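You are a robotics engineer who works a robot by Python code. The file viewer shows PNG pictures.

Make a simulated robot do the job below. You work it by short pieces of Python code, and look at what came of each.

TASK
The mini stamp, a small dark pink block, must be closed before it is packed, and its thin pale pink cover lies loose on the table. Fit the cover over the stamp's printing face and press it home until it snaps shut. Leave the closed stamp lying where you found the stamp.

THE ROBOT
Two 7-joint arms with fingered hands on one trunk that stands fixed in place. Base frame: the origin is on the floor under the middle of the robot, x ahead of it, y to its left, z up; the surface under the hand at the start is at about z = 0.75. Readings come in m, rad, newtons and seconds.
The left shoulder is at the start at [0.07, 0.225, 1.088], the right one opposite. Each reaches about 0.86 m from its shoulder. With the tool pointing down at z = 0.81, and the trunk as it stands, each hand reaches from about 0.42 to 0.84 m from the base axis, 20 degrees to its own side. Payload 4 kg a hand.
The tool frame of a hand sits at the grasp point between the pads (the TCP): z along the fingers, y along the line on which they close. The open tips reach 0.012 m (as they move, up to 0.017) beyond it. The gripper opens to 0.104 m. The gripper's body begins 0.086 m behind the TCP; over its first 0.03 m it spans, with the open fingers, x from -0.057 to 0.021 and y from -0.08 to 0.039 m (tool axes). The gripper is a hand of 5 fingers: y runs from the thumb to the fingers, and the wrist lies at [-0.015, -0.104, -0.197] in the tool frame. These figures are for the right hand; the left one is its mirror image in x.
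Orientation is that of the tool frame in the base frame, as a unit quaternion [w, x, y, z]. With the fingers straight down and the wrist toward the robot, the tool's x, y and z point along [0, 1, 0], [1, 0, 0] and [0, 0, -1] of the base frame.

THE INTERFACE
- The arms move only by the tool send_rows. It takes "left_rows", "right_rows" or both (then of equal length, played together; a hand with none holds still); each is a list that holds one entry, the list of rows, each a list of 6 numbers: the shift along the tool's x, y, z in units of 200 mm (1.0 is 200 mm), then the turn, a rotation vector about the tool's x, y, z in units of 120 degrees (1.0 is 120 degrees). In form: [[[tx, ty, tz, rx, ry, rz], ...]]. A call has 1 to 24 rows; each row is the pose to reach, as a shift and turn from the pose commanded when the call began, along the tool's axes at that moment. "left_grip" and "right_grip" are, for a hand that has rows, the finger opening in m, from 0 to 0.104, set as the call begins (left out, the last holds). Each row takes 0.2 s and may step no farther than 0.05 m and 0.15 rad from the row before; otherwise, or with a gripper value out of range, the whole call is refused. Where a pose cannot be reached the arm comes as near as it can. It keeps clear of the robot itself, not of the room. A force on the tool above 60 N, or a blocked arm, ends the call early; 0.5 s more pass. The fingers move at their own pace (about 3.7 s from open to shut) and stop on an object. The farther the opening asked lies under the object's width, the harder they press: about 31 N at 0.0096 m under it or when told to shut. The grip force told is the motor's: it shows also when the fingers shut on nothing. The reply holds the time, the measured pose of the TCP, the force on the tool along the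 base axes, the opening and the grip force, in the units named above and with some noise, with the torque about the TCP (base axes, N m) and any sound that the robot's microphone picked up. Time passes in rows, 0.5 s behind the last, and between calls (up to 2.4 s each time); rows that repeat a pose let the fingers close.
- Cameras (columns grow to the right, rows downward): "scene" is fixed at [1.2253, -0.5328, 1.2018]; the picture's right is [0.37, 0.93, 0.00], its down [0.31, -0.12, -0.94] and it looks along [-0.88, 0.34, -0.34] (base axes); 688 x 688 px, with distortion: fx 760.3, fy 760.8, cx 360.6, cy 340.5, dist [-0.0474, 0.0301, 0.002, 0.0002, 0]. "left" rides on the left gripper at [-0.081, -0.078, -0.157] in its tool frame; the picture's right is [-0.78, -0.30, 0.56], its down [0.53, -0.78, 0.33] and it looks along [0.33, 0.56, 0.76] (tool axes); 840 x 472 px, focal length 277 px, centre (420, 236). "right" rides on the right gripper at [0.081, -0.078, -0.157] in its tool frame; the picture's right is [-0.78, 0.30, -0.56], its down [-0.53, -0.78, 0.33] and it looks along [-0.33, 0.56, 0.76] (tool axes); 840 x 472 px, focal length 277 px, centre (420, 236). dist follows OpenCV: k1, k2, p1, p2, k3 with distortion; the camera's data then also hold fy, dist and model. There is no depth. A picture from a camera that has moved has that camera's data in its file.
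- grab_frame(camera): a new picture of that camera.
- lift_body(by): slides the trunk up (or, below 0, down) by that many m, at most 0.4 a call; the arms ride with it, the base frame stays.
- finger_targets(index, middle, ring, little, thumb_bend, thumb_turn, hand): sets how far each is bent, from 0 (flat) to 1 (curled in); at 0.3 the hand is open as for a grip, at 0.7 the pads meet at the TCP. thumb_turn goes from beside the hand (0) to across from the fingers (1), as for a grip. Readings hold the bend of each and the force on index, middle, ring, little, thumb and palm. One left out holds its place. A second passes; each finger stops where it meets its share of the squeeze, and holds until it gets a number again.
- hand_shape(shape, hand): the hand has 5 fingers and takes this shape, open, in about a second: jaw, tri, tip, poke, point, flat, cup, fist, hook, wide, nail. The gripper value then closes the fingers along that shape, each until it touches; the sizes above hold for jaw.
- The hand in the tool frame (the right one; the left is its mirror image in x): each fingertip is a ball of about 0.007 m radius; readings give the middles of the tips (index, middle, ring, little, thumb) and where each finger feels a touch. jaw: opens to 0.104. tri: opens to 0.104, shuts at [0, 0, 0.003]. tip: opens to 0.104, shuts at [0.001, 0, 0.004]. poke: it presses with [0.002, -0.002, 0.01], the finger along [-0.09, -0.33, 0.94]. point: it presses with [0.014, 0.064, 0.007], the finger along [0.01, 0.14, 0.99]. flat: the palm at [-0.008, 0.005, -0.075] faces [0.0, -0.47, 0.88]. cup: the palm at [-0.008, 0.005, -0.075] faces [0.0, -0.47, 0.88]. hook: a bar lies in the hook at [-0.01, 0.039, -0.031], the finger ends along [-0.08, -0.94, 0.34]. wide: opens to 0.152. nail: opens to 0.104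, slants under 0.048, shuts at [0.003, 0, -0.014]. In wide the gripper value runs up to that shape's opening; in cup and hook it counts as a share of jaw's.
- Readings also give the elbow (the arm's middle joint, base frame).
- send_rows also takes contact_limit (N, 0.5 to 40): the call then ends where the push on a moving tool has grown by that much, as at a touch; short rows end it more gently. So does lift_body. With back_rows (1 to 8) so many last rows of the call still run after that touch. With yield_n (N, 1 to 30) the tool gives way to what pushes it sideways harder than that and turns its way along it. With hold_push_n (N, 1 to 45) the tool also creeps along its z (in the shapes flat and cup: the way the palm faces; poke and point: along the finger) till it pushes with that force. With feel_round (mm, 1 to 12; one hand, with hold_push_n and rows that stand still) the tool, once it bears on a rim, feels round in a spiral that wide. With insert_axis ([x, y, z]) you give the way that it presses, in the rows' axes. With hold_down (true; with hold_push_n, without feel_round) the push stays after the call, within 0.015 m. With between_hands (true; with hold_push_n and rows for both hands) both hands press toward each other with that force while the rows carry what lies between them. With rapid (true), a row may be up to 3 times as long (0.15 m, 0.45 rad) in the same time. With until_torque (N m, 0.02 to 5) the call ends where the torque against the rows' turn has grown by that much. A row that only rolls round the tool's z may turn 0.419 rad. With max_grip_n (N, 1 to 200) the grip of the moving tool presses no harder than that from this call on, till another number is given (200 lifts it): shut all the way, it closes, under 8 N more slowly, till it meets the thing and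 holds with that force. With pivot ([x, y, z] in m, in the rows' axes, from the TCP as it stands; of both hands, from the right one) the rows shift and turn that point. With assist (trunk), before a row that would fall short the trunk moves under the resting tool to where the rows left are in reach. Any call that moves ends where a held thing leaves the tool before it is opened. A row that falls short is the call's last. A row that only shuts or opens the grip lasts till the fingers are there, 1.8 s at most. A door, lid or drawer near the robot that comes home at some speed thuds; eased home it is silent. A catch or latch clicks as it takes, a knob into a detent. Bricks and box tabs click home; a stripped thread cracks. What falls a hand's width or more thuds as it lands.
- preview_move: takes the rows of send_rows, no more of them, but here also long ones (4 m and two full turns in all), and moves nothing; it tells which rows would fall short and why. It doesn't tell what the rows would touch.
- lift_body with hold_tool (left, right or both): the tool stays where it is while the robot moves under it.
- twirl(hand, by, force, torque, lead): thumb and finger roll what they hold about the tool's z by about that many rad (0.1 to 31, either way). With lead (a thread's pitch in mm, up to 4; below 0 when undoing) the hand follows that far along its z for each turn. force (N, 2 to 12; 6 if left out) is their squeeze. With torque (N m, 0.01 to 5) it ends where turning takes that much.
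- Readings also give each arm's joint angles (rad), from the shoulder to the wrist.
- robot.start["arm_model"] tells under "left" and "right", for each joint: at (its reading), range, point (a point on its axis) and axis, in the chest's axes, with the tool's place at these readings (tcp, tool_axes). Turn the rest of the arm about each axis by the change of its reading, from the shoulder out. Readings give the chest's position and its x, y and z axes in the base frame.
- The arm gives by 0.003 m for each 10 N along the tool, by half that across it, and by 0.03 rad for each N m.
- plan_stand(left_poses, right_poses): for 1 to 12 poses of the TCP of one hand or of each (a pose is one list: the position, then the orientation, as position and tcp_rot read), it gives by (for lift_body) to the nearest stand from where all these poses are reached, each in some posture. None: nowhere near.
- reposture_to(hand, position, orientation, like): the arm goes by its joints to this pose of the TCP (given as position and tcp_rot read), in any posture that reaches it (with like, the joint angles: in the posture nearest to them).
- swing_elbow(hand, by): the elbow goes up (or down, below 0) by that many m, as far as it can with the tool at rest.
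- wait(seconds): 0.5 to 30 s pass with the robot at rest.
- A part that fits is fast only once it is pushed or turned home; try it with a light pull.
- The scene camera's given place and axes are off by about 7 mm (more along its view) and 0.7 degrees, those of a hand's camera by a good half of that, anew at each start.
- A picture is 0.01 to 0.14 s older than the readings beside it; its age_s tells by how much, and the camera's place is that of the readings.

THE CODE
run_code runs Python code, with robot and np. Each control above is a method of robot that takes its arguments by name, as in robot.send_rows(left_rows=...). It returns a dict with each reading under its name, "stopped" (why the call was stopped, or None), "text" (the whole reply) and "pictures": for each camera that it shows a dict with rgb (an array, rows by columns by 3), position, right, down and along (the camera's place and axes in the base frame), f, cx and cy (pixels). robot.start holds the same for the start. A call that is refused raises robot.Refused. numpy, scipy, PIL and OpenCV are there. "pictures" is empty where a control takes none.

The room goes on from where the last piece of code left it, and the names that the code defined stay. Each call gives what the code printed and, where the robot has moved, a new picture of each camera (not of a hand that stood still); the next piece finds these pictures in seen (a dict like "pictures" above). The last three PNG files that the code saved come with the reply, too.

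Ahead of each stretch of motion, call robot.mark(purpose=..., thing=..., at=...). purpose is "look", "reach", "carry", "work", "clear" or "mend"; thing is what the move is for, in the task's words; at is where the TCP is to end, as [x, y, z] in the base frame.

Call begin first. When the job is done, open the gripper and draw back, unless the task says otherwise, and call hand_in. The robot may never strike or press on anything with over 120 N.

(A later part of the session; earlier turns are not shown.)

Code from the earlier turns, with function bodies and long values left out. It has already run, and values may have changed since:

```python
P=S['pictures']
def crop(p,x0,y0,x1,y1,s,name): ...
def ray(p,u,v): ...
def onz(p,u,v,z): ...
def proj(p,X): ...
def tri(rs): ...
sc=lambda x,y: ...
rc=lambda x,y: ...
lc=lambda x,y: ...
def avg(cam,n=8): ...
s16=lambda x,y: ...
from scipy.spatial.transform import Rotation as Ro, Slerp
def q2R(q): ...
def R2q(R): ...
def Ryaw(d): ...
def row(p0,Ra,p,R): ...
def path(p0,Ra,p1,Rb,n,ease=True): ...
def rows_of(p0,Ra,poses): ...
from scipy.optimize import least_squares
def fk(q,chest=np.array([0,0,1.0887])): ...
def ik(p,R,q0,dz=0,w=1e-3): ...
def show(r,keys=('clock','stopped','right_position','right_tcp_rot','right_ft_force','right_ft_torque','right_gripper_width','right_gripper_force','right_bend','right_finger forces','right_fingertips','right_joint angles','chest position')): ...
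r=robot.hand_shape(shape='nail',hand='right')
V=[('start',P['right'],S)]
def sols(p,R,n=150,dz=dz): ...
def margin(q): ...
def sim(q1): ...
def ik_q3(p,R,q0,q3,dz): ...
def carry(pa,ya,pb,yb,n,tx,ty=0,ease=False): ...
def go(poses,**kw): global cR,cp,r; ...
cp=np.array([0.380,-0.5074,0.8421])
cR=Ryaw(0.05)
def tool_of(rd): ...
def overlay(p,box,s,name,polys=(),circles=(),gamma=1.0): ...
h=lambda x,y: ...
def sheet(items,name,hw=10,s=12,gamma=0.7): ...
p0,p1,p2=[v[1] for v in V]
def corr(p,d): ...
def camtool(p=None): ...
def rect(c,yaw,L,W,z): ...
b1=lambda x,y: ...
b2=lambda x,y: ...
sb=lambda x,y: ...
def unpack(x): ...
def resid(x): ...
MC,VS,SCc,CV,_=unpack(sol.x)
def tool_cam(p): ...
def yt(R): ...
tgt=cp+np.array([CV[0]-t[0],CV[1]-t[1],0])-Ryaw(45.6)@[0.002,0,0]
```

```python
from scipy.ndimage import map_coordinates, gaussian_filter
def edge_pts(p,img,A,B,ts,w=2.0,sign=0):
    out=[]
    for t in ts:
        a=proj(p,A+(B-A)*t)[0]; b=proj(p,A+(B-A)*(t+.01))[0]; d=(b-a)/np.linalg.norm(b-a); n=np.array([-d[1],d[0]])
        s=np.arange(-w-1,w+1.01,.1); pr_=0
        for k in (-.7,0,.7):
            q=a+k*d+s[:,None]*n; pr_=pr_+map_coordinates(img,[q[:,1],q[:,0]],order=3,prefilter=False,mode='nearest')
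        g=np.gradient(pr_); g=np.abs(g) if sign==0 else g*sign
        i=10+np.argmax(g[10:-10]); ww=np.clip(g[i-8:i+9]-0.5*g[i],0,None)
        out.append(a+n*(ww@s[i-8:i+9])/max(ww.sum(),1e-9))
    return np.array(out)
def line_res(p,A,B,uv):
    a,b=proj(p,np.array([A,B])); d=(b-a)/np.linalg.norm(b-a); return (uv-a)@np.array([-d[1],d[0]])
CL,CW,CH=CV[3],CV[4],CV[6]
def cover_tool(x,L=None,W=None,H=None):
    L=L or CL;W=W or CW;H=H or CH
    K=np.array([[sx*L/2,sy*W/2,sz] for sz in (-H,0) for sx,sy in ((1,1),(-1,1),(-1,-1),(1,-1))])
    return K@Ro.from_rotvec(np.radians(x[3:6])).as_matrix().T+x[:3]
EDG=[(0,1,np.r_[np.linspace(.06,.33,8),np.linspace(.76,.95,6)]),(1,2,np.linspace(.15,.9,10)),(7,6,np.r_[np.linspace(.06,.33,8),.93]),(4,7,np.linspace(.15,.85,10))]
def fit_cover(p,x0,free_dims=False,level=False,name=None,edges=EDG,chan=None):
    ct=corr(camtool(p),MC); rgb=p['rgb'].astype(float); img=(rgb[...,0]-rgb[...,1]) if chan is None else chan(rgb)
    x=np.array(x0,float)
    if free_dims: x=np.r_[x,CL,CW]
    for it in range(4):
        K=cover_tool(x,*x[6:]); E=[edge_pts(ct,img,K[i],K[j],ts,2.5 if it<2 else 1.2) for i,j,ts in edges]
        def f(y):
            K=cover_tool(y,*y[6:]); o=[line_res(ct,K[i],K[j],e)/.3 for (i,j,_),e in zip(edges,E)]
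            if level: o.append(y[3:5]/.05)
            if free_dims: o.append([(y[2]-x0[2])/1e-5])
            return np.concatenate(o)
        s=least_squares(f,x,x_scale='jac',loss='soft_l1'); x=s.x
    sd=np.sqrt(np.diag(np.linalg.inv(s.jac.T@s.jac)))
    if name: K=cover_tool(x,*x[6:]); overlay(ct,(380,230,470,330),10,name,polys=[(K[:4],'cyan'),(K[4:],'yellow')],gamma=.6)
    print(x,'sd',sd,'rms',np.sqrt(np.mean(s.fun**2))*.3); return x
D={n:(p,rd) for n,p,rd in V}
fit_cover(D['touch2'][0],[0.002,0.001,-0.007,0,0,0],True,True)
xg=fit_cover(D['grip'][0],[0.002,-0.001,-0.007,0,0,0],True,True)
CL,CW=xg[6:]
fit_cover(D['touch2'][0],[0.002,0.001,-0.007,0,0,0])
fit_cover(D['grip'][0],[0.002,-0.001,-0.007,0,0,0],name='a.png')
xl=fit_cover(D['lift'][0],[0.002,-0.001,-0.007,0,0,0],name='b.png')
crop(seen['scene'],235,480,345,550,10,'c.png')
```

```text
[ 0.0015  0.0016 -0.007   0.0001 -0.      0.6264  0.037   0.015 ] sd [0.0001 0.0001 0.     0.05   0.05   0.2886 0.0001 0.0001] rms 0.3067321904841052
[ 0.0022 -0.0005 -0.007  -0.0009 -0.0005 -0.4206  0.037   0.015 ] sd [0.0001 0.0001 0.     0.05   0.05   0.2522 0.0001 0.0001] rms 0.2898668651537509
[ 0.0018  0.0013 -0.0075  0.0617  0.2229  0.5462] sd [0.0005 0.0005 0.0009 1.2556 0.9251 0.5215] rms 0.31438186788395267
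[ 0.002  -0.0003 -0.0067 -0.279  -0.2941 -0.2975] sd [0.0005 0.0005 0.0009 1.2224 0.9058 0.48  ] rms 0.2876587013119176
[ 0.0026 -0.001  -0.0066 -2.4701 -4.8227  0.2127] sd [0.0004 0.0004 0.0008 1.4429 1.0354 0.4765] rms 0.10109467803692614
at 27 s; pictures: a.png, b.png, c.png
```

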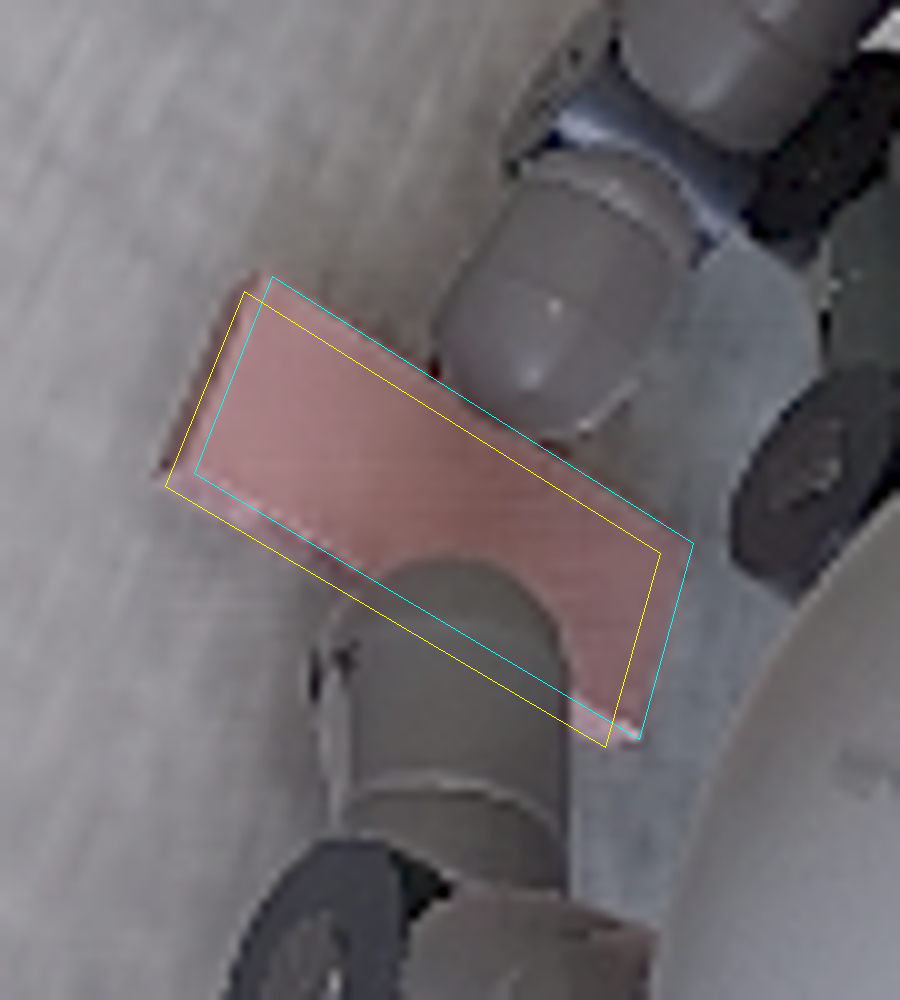

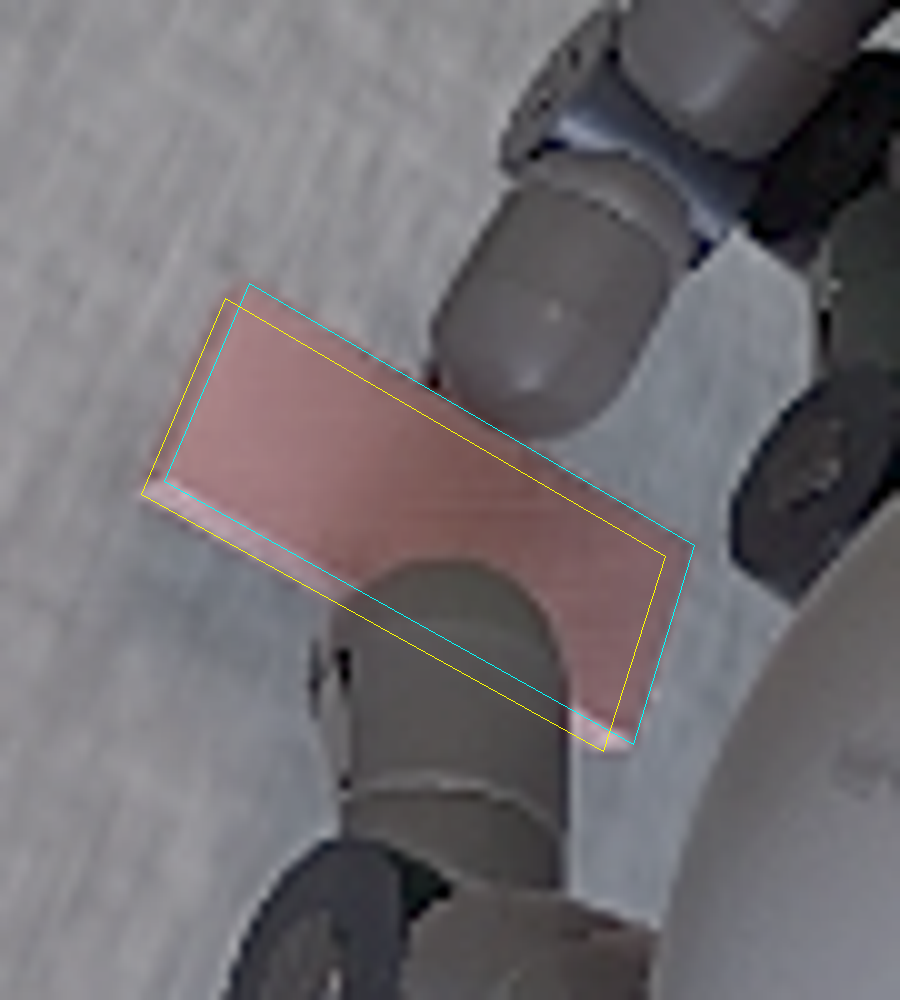

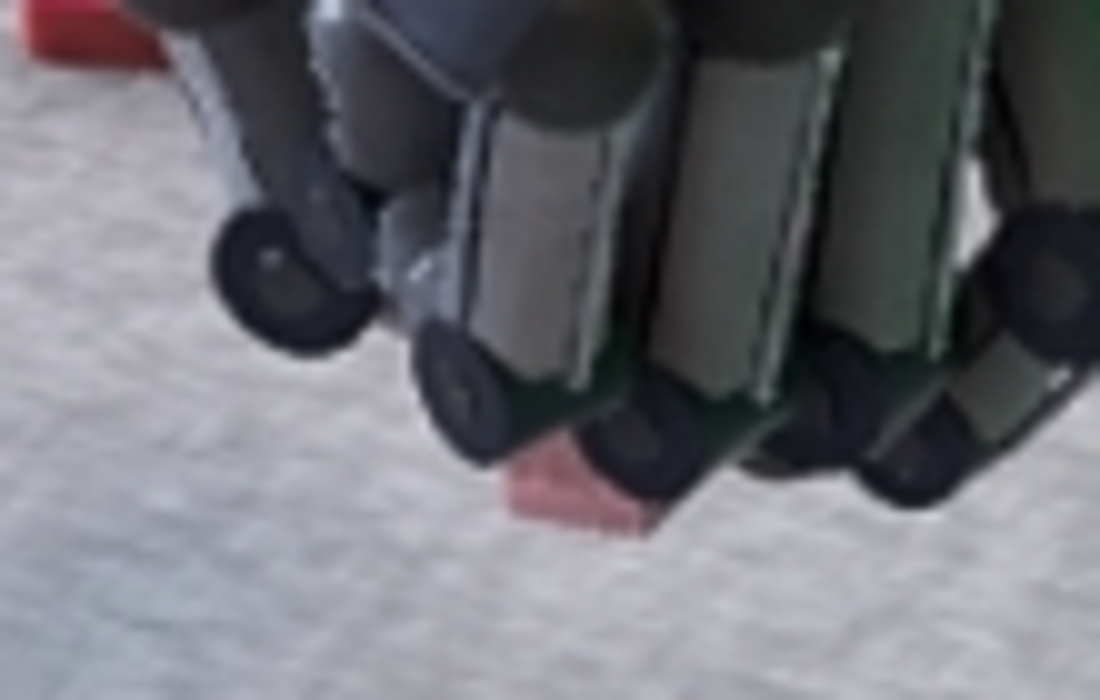

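```python
nch=lambda rgb:100*(rgb[...,0]-rgb[...,1])/(rgb.sum(2)+10)
a=fit_cover(D['touch2'][0],[0.002,0.001,-0.007,0,0,0],True,True,chan=nch)
xg=fit_cover(D['grip'][0],[0.002,-0.001,-0.007,0,0,0],True,True,chan=nch,name='a.png')
CL,CW=(xg[6:]+a[6:])/2
fit_cover(D['touch2'][0],[0.002,0.001,-0.007,0,0,0],chan=nch)
fit_cover(D['grip'][0],[0.002,-0.001,-0.007,0,0,0],chan=nch)
xl=fit_cover(D['lift'][0],[0.002,-0.001,-0.007,0,0,0],chan=nch)
# stamp heights from scene camera and the two early hand views
ZT=0.751
scn=corr(P['scene'],SCc); c0=corr(corr(p0,VS[0]),MC); c1=corr(corr(p1,VS[1]),MC)
def rrect(c,yaw,L,W,rad,z,n=6):
    o=[]
    for k,(sx,sy) in enumerate(((1,1),(-1,1),(-1,-1),(1,-1))):
        for a in np.linspace(k*np.pi/2,(k+1)*np.pi/2,n): o.append([sx*(L/2-rad)+rad*np.cos(a),sy*(W/2-rad)+rad*np.sin(a),0])
    return np.array(o)@Ro.from_euler('z',yaw,degrees=True).as_matrix().T+[c[0],c[1],z]
X,e=tri([ray(scn,*s16(460,226)),ray(c0,*rc(314,626)),ray(c1,*b1(292,657))]); print('plate top centre at start',X,e)
def stamp_polys(c,yaw,zt,hb=0.0105,hp=0.013,L=.044,W=.020,l=.033,w=.011): return [(rrect(c,yaw,L,W,.004,zt),'yellow'),(rrect(c,yaw,L,W,.004,zt+hb),'cyan'),(rrect(c,yaw,l,w,.0015,zt+hp),'lime')]
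overlay(scn,(215,500,275,540),16,'b.png',polys=stamp_polys(X,63.5,X[2]-.013))
overlay(c1,(335,95,390,150),16,'c.png',polys=stamp_polys(X,63.5,X[2]-.013))
```

```text
[ 0.0019  0.0021 -0.007   0.0008 -0.0004  0.722   0.0379  0.0155] sd [0.0001 0.0001 0.     0.05   0.05   0.3224 0.0001 0.0001] rms 0.3341894854958392
[ 0.0025 -0.0002 -0.007  -0.0007 -0.0011 -0.0872  0.0377  0.0158] sd [0.0001 0.0001 0.     0.05   0.05   0.3075 0.0001 0.0002] rms 0.35949258529938155
[ 0.0017  0.0023 -0.0066  1.253  -0.63    1.0981] sd [0.0005 0.0006 0.001  1.176  0.9619 0.5329] rms 0.3418016606211705
[ 0.0025 -0.0001 -0.007  -1.3606  0.2323 -0.2857] sd [0.0006 0.0006 0.0011 1.3696 1.0113 0.4945] rms 0.36990353930133807
[ 0.0024 -0.0009 -0.0059 -3.3183 -2.8839 -0.4511] sd [0.0004 0.0005 0.0008 1.3437 0.9277 0.4238] rms 0.10972251717143817
plate top centre at start [ 0.5616 -0.409   0.7625] [np.float64(9.822265225252683e-05), np.float64(8.788238919864759e-05), np.float64(0.00017994073216960754)]
at 27 s; pictures: a.png, b.png, c.png
```

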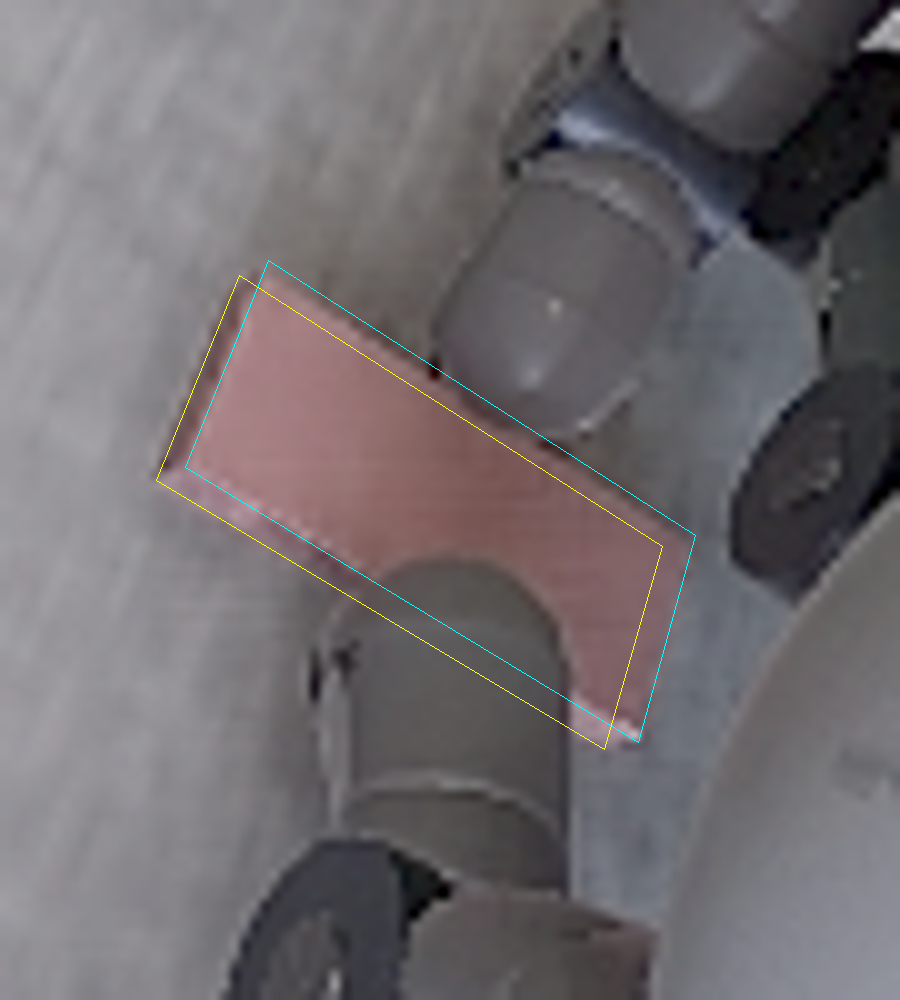

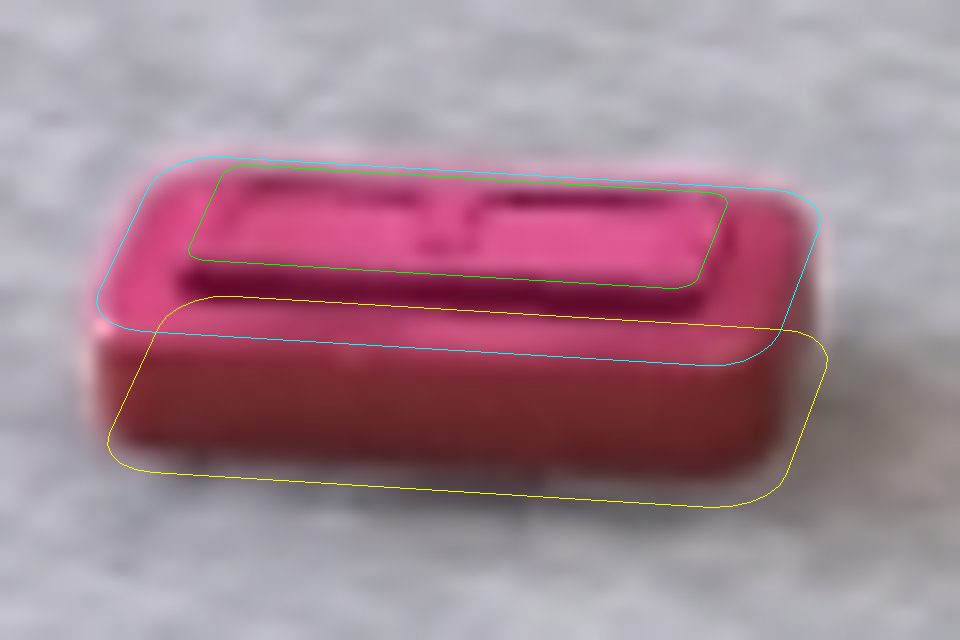

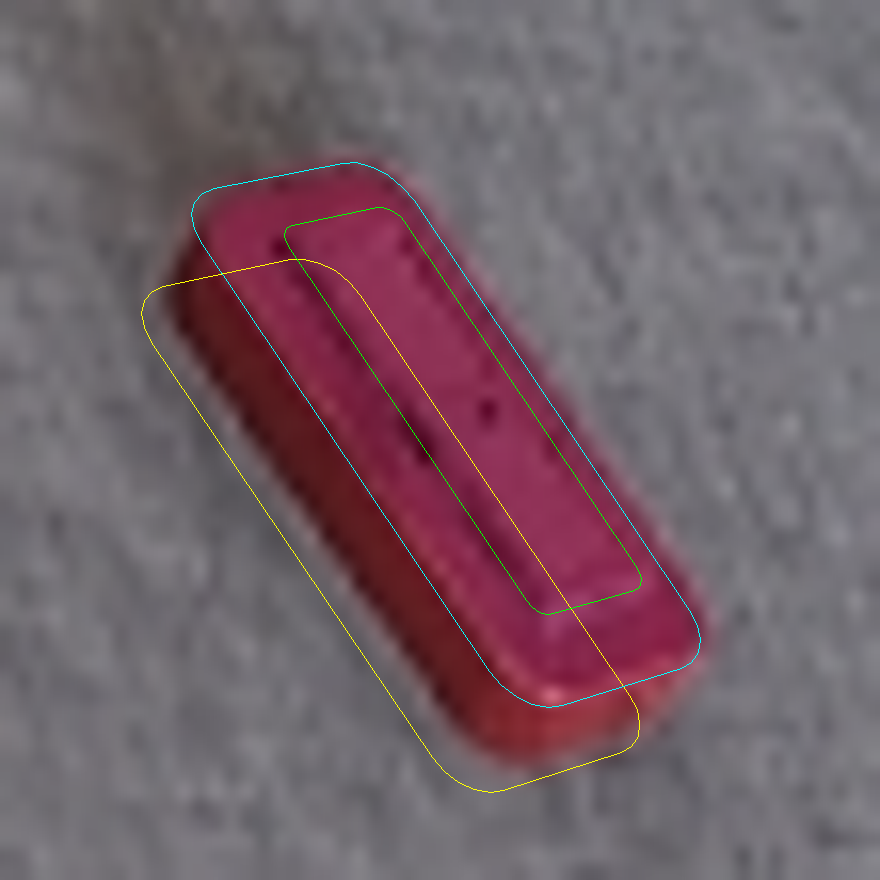

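```python
HOME=np.array([0.5616,-0.409]); HOMEYAW=63.5
CL,CW=0.0375,0.015
for nm in ('hover','lift'):
    pp=corr(D[nm][0],MC); print(nm,tool_cam(D[nm][0])[0],D[nm][1]['right_position'])
pp=corr(D['hover'][0],MC)
C=np.array([onz(pp,*h(*q),0.7625) for q in [(528,210),(750,220),(482,848),(228,862)]]);SP=C.mean(0);print(SP)
overlay(pp,(70,345,190,472),8,'a.png',polys=stamp_polys(SP,62.4,0.751,.009,.0115,.044,.020,.0335,.011)[1:],gamma=.7)
overlay(corr(D['lift'][0],MC),(55,345,185,472),8,'b.png',polys=stamp_polys(SP,62.4,0.751,.009,.0115,.044,.020,.0335,.011)[1:],gamma=.7)
YS=62.4-90
pb=np.array([SP[0],SP[1],0.778])-Ryaw(YS)@[0.0025,-0.001,0]
poses=carry(cp,45.6,pb,YS,18,-12,ease=True)
poses=[(p+[0,0,0.012*np.sin(np.pi*(i+1)/18)],R) for i,(p,R) in enumerate(poses)]
print(pb,robot.preview_move(right_rows=rows_of(cp,cR,poses+[(pb-[0,0,.03],Ryaw(YS))]))['text'])
```

```text
hover [ 0.6361 -0.367   0.7894] [0.6363, -0.3692, 0.7897]
lift [ 0.6371 -0.3702  0.7805] [0.6371, -0.3691, 0.7808]
[ 0.4892 -0.3765  0.7625]
[ 0.489  -0.3792  0.778 ] every row is in reach
right fingertips at the last pose, as now bent (base frame): [[0.5, -0.38, 0.76], [0.482, -0.385, 0.803], [0.472, -0.398, 0.81], [0.466, -0.408, 0.816], [0.478, -0.369, 0.761]]
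at 27 s; pictures: scene, a.png, b.png
```

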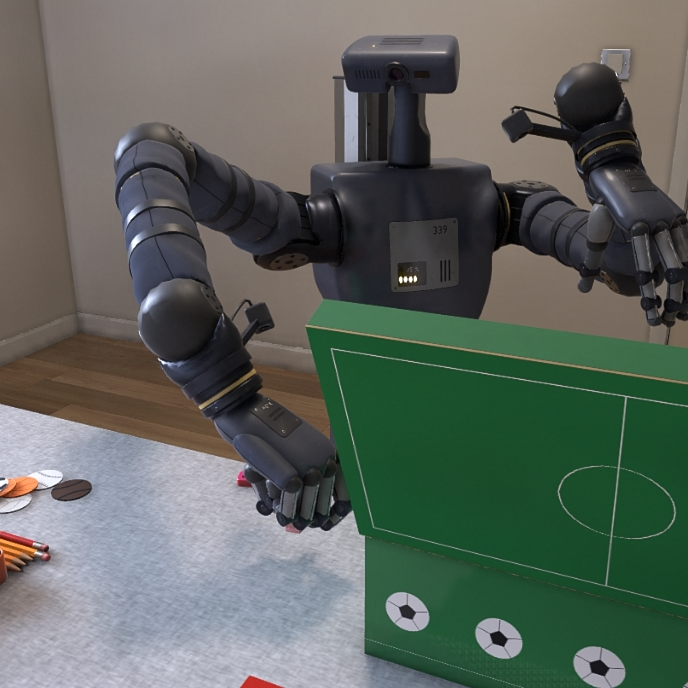

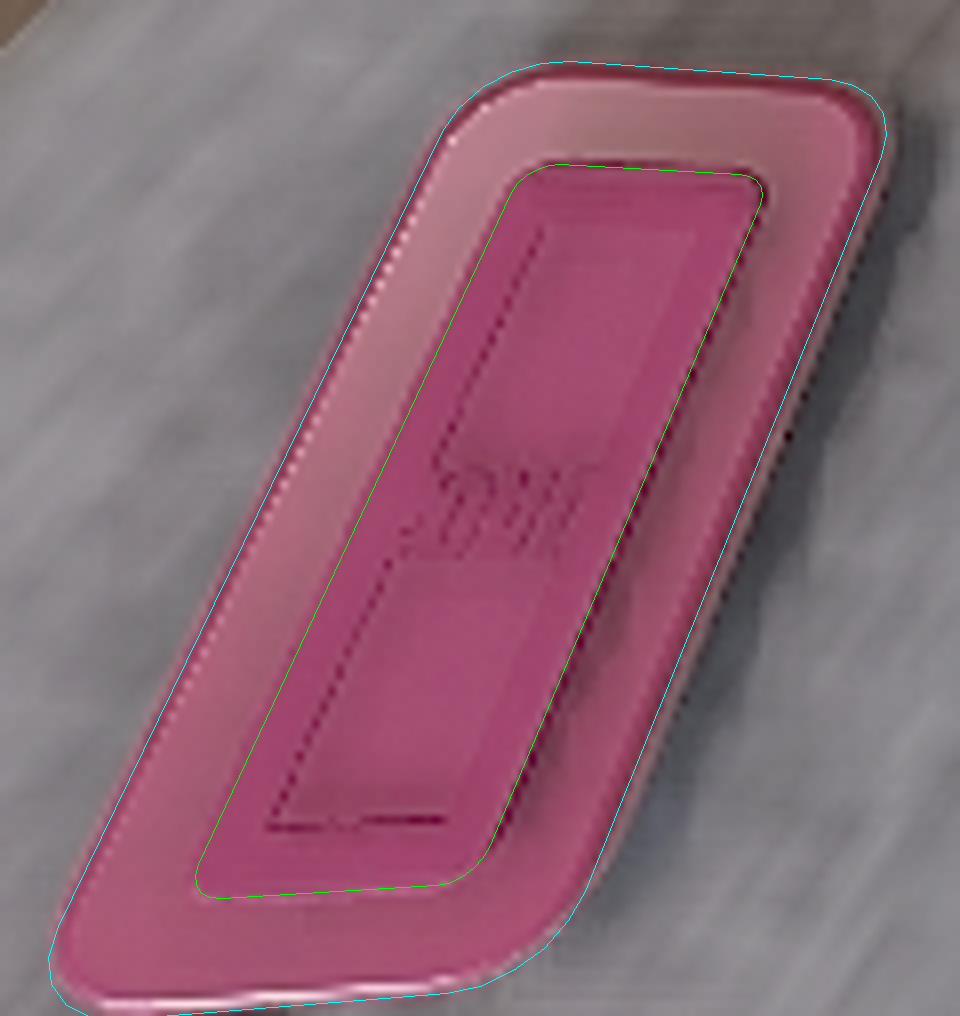

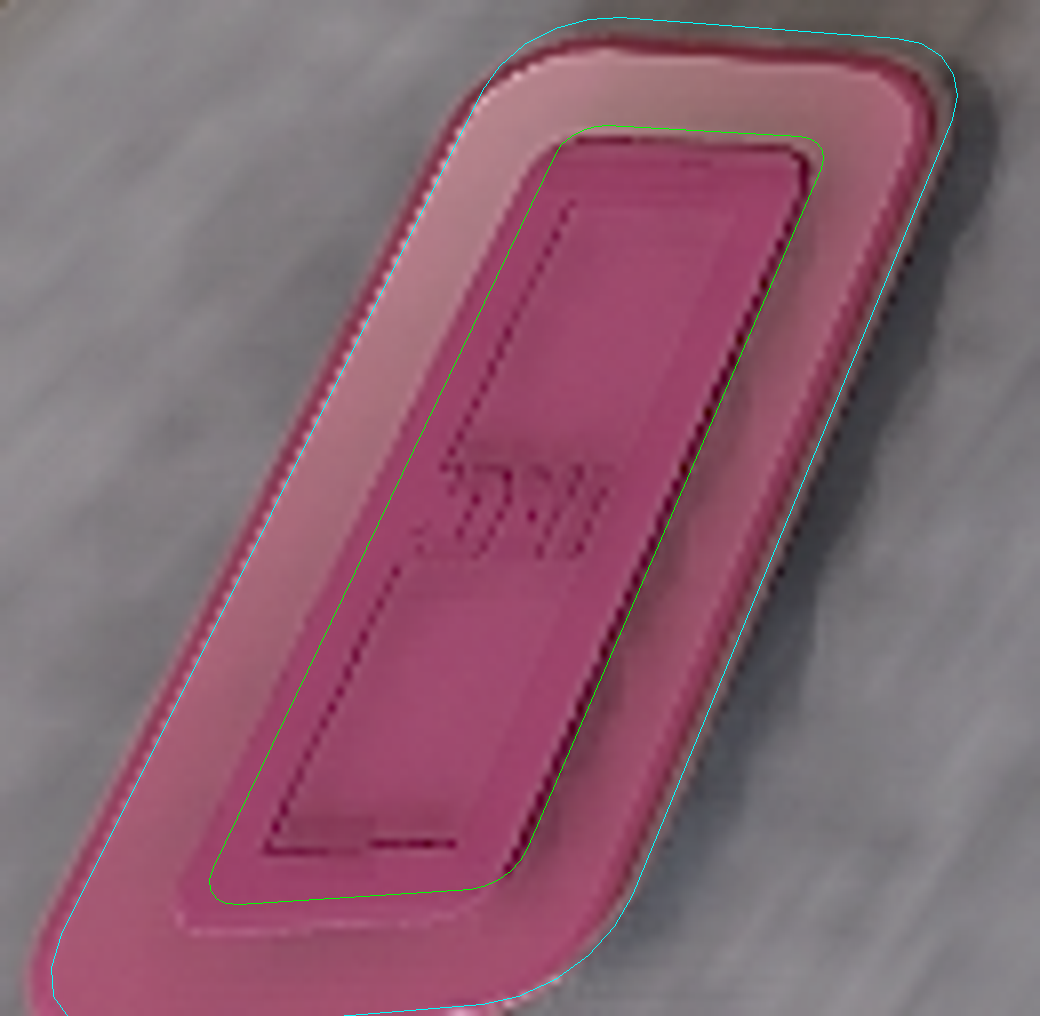

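```python
robot.mark(purpose='carry',thing='pale pink cover',at=[float(v) for v in pb])
go(poses)
V.append(('over',robot.grab_frame(camera='right')['pictures']['right'],r)); D[V[-1][0]]=V[-1][1:]
SC2=robot.grab_frame(camera='scene')['pictures']['scene']
overlay(D['over'][0],(360,230,470,330),10,'a.png',gamma=0.6)
crop(SC2,215,420,315,500,10,'b.png')
```

```text
clock: 30.7
right_position: [0.4889, -0.3792, 0.7769]
right_tcp_rot: [0.002, 0.856, 0.518, 0.001]
right_ft_force: [-0.4, 1.0, 0.0]
right_ft_torque: [0.0, -0.01, -0.01]
right_gripper_width: 0.0097
right_gripper_force: 4.9
right_shape: nail
right_bend: [0.74, 1.0, 1.0, 1.0, 0.5, 1.0]
right_finger forces: [4.2, 0.0, 0.1, 0.0, 4.2, 0.0]
right_fingertips: [[0.0041, 0.0106, -0.014], [-0.0096, -0.0033, -0.0572], [-0.0252, -0.0057, -0.0635], [-0.0364, -0.0066, -0.0698], [0.0028, -0.0147, -0.0152]]
right_touch: [[0.0001, 0.0062, -0.0081], -, -, -, [0.0005, -0.0094, -0.0087]]
right_joint angles: [-0.328, 2.534, -0.068, 2.147, 1.248, -0.567, 1.731]
right_elbow: [0.1753, -0.4116, 1.1891]
right joints allow a turn about the tool's z of: [2.094, -0.349]
trunk travel left (down, up): [-0.433, 0.507]
chest position: [-0.0005, -0.0009, 0.938]
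chest axes: [[1.0, 0.0, 0.0], [0.0, 1.0, 0.0005], [0.0, -0.0005, 1.0]]
yaw -27.64031859014799 tilt [-0.26 -0.02  0.  ]
at 31 s; pictures: scene, right, a.png, b.png
```

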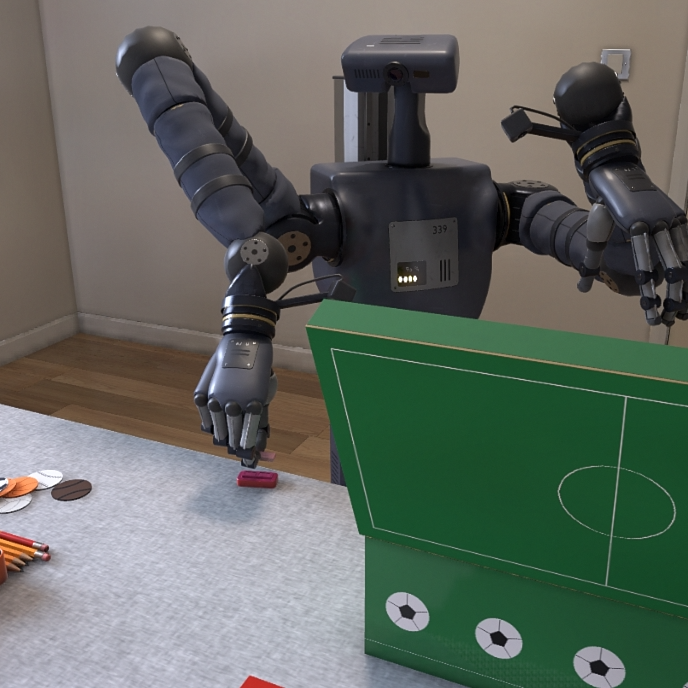

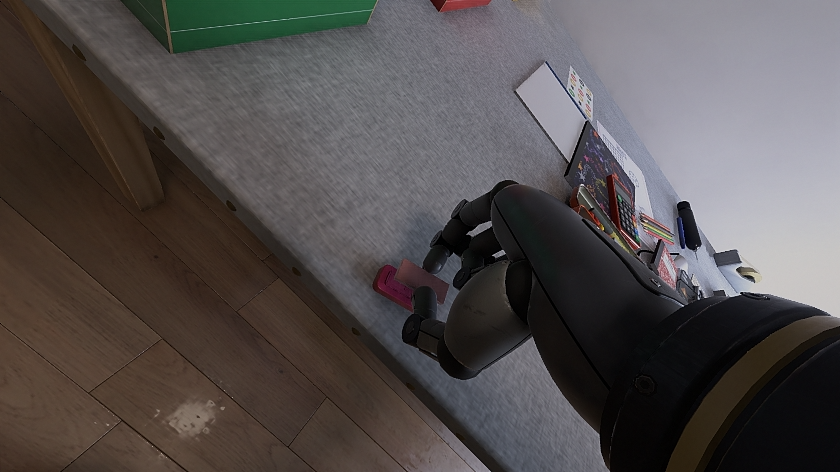

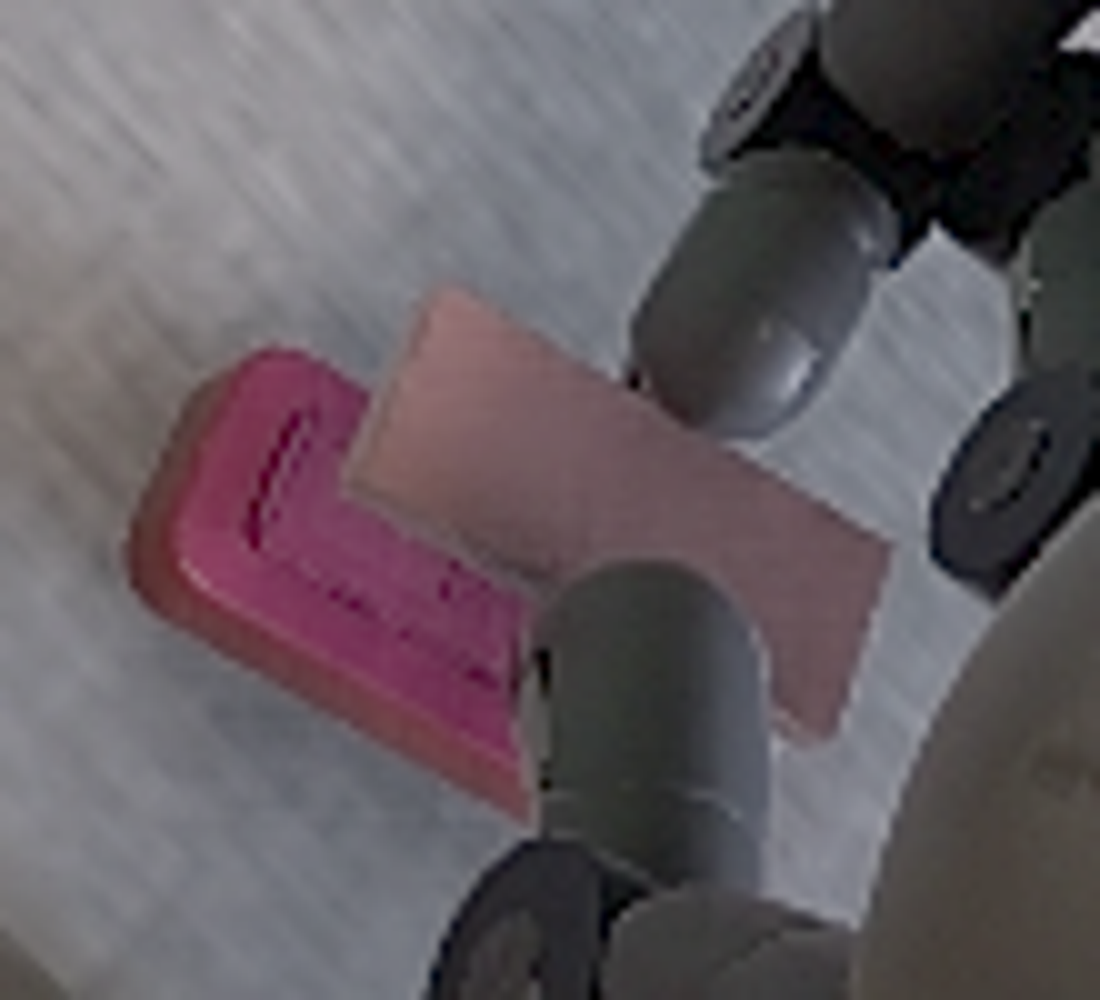

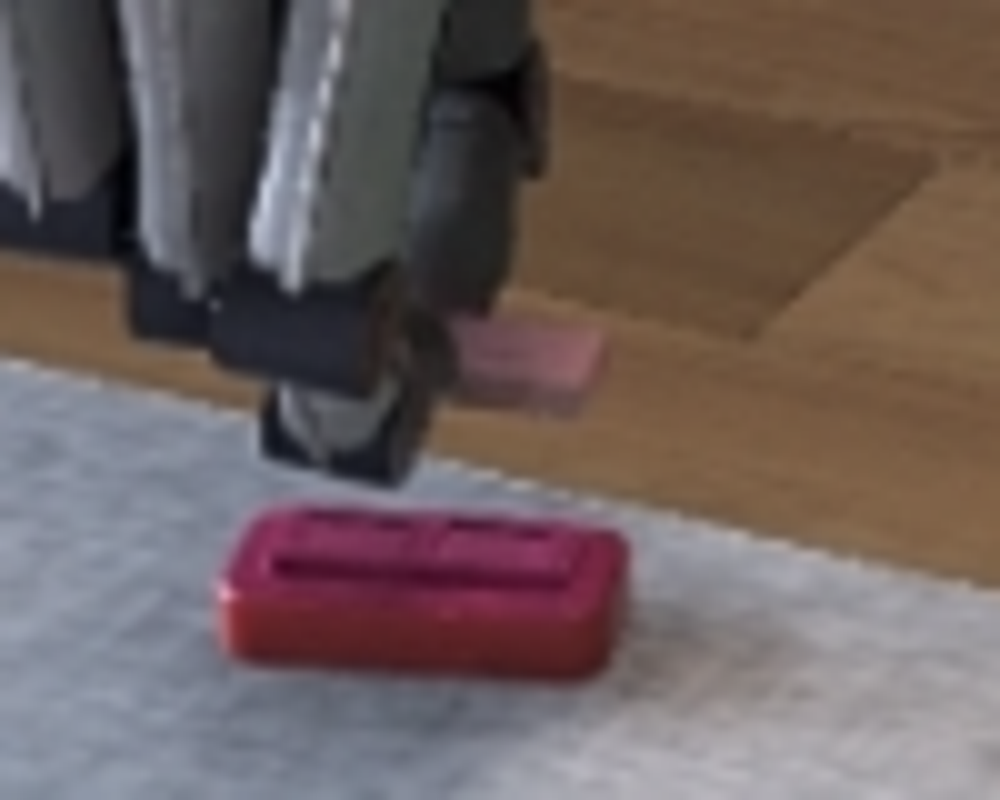

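```python
p4=D['over'][0]; pc4=corr(p4,MC); t4,R4=tool_cam(p4); print(t4,yt(R4),fk(np.array(r['right_joint angles']),np.array(r['chest position']))[0])
xl=fit_cover(D['lift'][0],[0.002,-0.001,-0.007,0,0,0])
xo=fit_cover(p4,xl)
o4=lambda x,y:(360+x/10-.5,230+y/10-.5); s2=lambda x,y:(215+x/10-.5,420+y/10-.5)
scn2=corr(SC2,SCc)
print('plate centre by scene',onz(scn2,*s2(432,542),0.7625))
def cover_w(x,t,R): return cover_tool(x)@R.T+t
K=cover_w(xl,t4,R4)
st=lambda c,y,zt=0.751: stamp_polys(c,y,zt,.009,.0115,.0435,.020,.0335,.011)
overlay(pc4,(360,230,470,330),10,'a.png',polys=st(SP,62.4)+[(K[:4],'white'),(K[4:],'white')],gamma=0.6)
overlay(scn2,(230,440,290,495),18,'b.png',polys=st(SP,62.4)+[(K[:4],'white'),(K[4:],'white')],gamma=0.8)
```

```text
[ 0.488  -0.3795  0.7757] (np.float64(-27.59), array([-0.31, -0.09,  0.  ])) [ 0.4875 -0.3791  0.7755]
[ 0.0021 -0.0004 -0.0055 -3.9225 -3.598  -0.4702] sd [0.0004 0.0004 0.0008 1.4984 0.9861 0.4462] rms 0.09934023595457227
[ 0.0026 -0.0007 -0.006  -7.7525 -5.6927  0.295 ] sd [0.0005 0.0005 0.0009 2.5496 1.3027 0.5507] rms 0.3713075798908305
plate centre by scene [ 0.4888 -0.376   0.7625]
at 31 s; pictures: a.png, b.png
```

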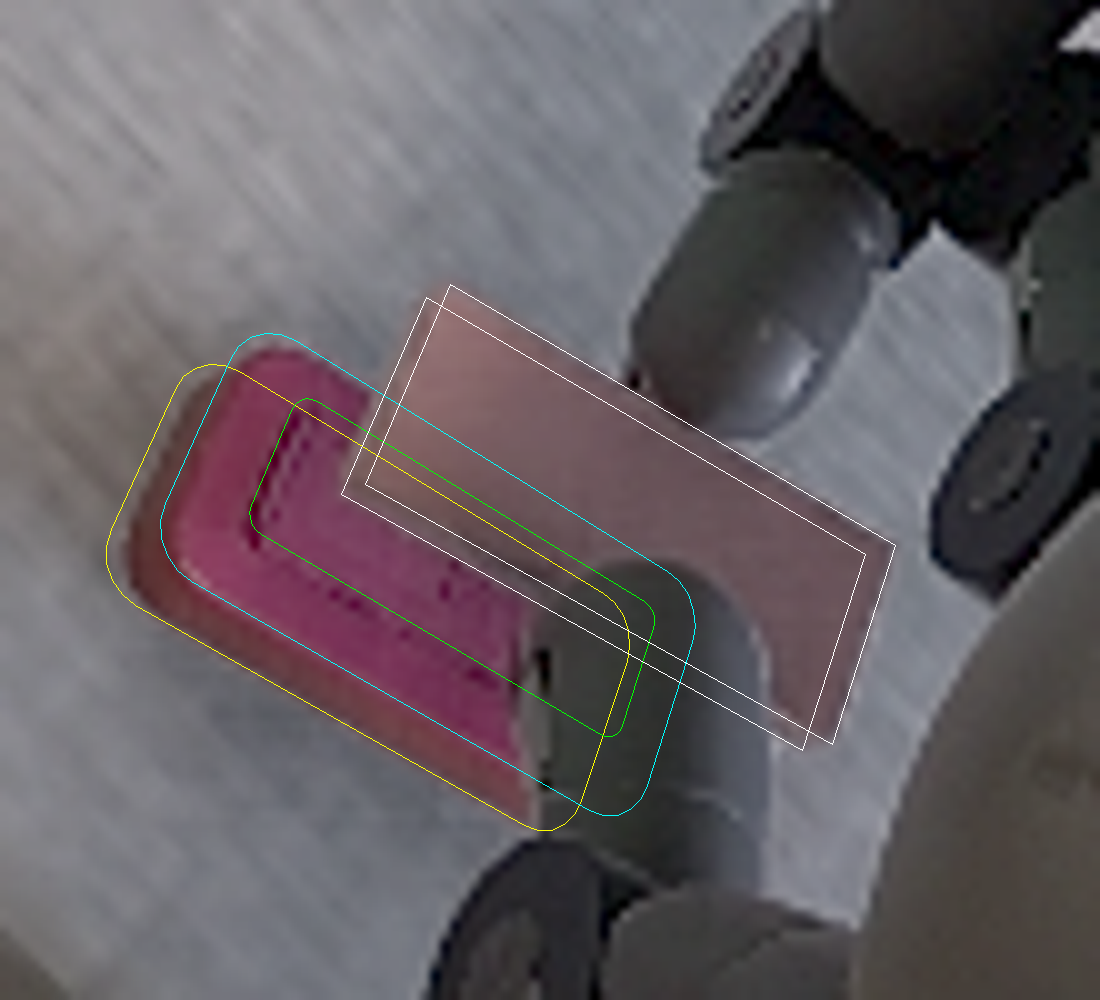

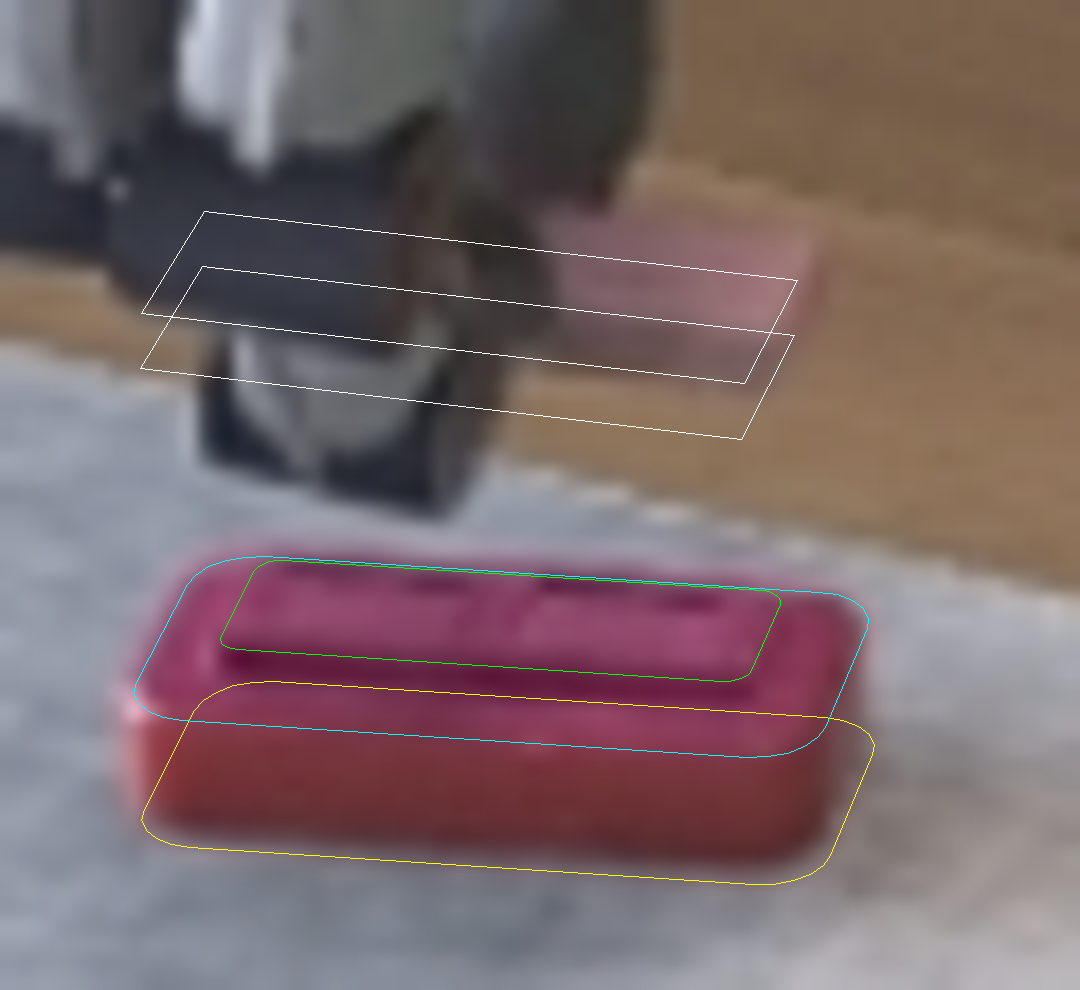

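```python
from scipy.spatial import ConvexHull
def body_pts(c,yaw,zt,L,W,H,rad,fil):
    o=[]
    for a in np.linspace(0,np.pi/2,4):
        ins=fil*(1-np.cos(a)); dzz=fil*(1-np.sin(a))
        for z in (zt+dzz,zt+H-dzz): o.append(rrect(c,yaw,L-2*ins,W-2*ins,rad-ins,z,8))
    return np.concatenate(o)
def hull(p,X):
    uv=proj(p,X); return uv[ConvexHull(uv).vertices]
def hull_res(p,X,E):
    eq=ConvexHull(proj(p,X)).equations; return (E@eq[:,:2].T+eq[:,2]).max(1)
def sil_pts(p,X,img,keep,w=2.5,step=1.5):
    Hh=hull(p,X); Hh=np.r_[Hh,Hh[:1]]; L=np.r_[0,np.cumsum(np.linalg.norm(np.diff(Hh,axis=0),axis=1))]; out=[]
    at=lambda s:np.array([np.interp(s%L[-1],L,Hh[:,0]),np.interp(s%L[-1],L,Hh[:,1])])
    for s0 in np.arange(0,L[-1],step):
        a=at(s0)
        if not keep(a): continue
        d=at(s0+.7)-at(s0-.7); d/=np.linalg.norm(d); n=np.array([-d[1],d[0]]); s=np.arange(-w-1,w+1.01,.1); pr_=0
        for k in (-.7,0,.7):
            q=a+k*d+s[:,None]*n; pr_=pr_+map_coordinates(img,[q[:,1],q[:,0]],order=3,prefilter=False,mode='nearest')
        g=-np.gradient(pr_); i=10+np.argmax(g[10:-10]); ww=np.clip(g[i-8:i+9]-0.5*g[i],0,None)
        if ww.sum()>0: out.append(a+n*(ww@s[i-8:i+9])/ww.sum())
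    return np.array(out)
G=lambda p:p['rgb'][...,1].astype(float)
BD=[.043,.020,.009,.004,.001]
ph=corr(D['hover'][0],MC)
views=[(ph,SP[:2],62.4,lambda a:a[1]<466),(scn2,SP[:2],62.4,lambda a:True),(pc4,SP[:2]+[-.0006,-.0008],62.4,lambda a:(a[0]<394.5 and a[1]<285) or (a[0]<410 and a[1]>288 and a[1]-288>(a[0]-380)*.4)),(c1,HOME,63.5,lambda a:True),(scn,HOME,63.5,lambda a:True)]
Es=[sil_pts(p,body_pts(c,y,.751,*BD),G(p),k) for p,c,y,k in views]
def f(x):
    o=[hull_res(v[0],body_pts(x[7+2*i:9+2*i],x[5] if i<3 else x[6],.751,*x[:5]),E)/.3 for i,(v,E) in enumerate(zip(views,Es))]
    return np.concatenate(o+[[(x[4]-.001)/.0003]])
s=least_squares(f,np.r_[BD,62.4,63.5,np.concatenate([v[1] for v in views])],x_scale='jac',loss='soft_l1'); print(s.x,np.sqrt(np.mean(s.fun**2))*.3)
BD=s.x[:5]; SY=s.x[5]; Sscene=s.x[9:11]; Sright=s.x[11:13]
sb2=lambda x,y:(230+x/18-.5,440+y/18-.5)
ct=corr(camtool(p4),MC); K=cover_tool(xl); rgb=D['lift'][0]['rgb'].astype(float)
EC=[edge_pts(ct,rgb[...,0]-rgb[...,1],K[i],K[j],ts,1.2) for i,j,ts in EDG]
def f(x):
    cx,sp,y,off=x[:6],x[6:9],x[9],x[10:12]
    sc_=dict(scn2); sc_['cx']+=off[0]; sc_['cy']+=off[1]
    B=body_pts(sp,y,sp[2],*BD); K=cover_tool(cx,x[12],x[13]); Kw=K@R4.T+t4
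    o=[line_res(ct,K[i],K[j],e)/.4 for (i,j,_),e in zip(EDG,EC)]+[hull_res(pc4,B,Es[2])/.5,hull_res(sc_,B,Es[1])/.5]
    o+=[line_res(sc_,Kw[2],Kw[3],np.array([sb2(620,210),sb2(800,228)]))/.3,line_res(sc_,Kw[4],Kw[5],np.array([sb2(530,364),sb2(745,392)]))/.3,line_res(sc_,Kw[4],Kw[7],np.array([sb2(768,385),sb2(818,285)]))/.3]
    o+=[[(sp[2]-0.7504)/.0008,(x[12]-.0373)/.0003,(x[13]-.015)/.0002,(cx[2]+.007)/.0007,(y-SY)/.4]]
    return np.concatenate(o)
s=least_squares(f,np.r_[xl,Sright,.751,SY,0,0,.0375,.015],x_scale='jac',loss='soft_l1'); x=s.x
print(x,np.sqrt(np.diag(np.linalg.inv(s.jac.T@s.jac))),s.fun[-11:])
XC=x[:6]; CL,CW=x[12:14]; ST=x[6:9]; STY=x[9]
print('cover bottom centre',R4@XC[:3]+t4,'stamp',ST,'diff in tool',R4.T@(ST-(R4@XC[:3]+t4)))
```

```text
[ 0.0437  0.0198  0.0107  0.0049  0.002  62.6292 65.1117  0.4889 -0.3763
  0.4897 -0.3769  0.4884 -0.3768  0.5621 -0.4092  0.5633 -0.4098] 0.3066181282931349
[ 0.0032 -0.0016 -0.0076 -3.0939 -2.7822 -0.7594  0.4886 -0.3772  0.7501
 62.2578  0.4309 -0.2896  0.0371  0.0149] [0.0003 0.0003 0.0006 1.3776 1.0209 0.5651 0.0002 0.0003 0.0006 0.3112
 0.247  0.5998 0.0003 0.0001] [-0.2238 -0.2386  0.5701 -0.5646 -0.6259 -0.3067 -0.3738 -0.5258 -0.727
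 -0.9257 -0.9284]
cover bottom centre [ 0.4881 -0.376   0.7833] stamp [ 0.4886 -0.3772  0.7501] diff in tool [-0.0008  0.0008  0.0332]
at 31 s; pictures: none, as the robot has not moved
```

```python
Rd=Ryaw(62.4-90)@Ro.from_rotvec(np.radians([2.0,2.3,0.5])).as_matrix()
td=np.array([ST[0],ST[1],0.7655])-Rd@XC[:3]
tg=cp+(td-t4); Rg=Rd@R4.T@cR
print(td,tg,yt(Rg))
robot.mark(purpose='carry',thing='pale pink cover',at=[float(v) for v in td])
go(path(cp,cR,tg,Rg,5),contact_limit=3)
def snap(nm):
    D[nm]=(robot.grab_frame(camera='right')['pictures']['right'],r,robot.grab_frame(camera='scene')['pictures']['scene'])
    p,_,s_=D[nm]; t,R=tool_cam(p); print('tool by cam',t,yt(R),'fk',fk(np.array(r['right_joint angles']),np.array(r['chest position']))[0])
    overlay(p,(375,240,460,320),12,'a.png',gamma=0.6); overlay(s_,(230,445,290,495),18,'b.png',gamma=0.8)
snap('near')
```

```text
[ 0.4884 -0.3803  0.7577] [ 0.4893 -0.38    0.76  ] (np.float64(-28.05), array([2.32, 2.39, 0.05]))
clock: 32.2
right_position: [0.4886, -0.3794, 0.7575]
right_tcp_rot: [-0.023, 0.857, 0.514, 0.009]
right_ft_force: [-0.8, -0.7, -0.2]
right_ft_torque: [0.01, -0.01, -0.02]
right_gripper_width: 0.0097
right_gripper_force: 4.5
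right_shape: nail
right_bend: [0.74, 1.0, 1.0, 1.0, 0.5, 1.0]
right_finger forces: [4.2, 0.1, 0.0, 0.0, 4.3, 0.0]
right_fingertips: [[0.0041, 0.0106, -0.014], [-0.0096, -0.0033, -0.0572], [-0.0252, -0.0057, -0.0635], [-0.0364, -0.0066, -0.0698], [0.0028, -0.0147, -0.0152]]
right_touch: [[0.0006, 0.0063, -0.0086], -, -, -, [0.0014, -0.0087, -0.0087]]
right_joint angles: [-0.36, 2.344, 0.016, 2.126, 1.234, -0.682, 1.648]
right_elbow: [0.1694, -0.4615, 1.1477]
right joints allow a turn about the tool's z of: [2.269, -0.349]
trunk travel left (down, up): [-0.433, 0.507]
chest position: [-0.0003, -0.0007, 0.9373]
chest axes: [[1.0, 0.0, -0.0003], [0.0, 1.0, 0.0002], [0.0003, -0.0002, 1.0]]
yaw -28.05829762103869 tilt [1.73 2.24 0.03]
tool by cam [ 0.4896 -0.379   0.7571] (np.float64(-28.0), array([1.92, 2.34, 0.04])) fk [ 0.4887 -0.3791  0.7575]
at 32 s; pictures: scene, right, a.png, b.png
```

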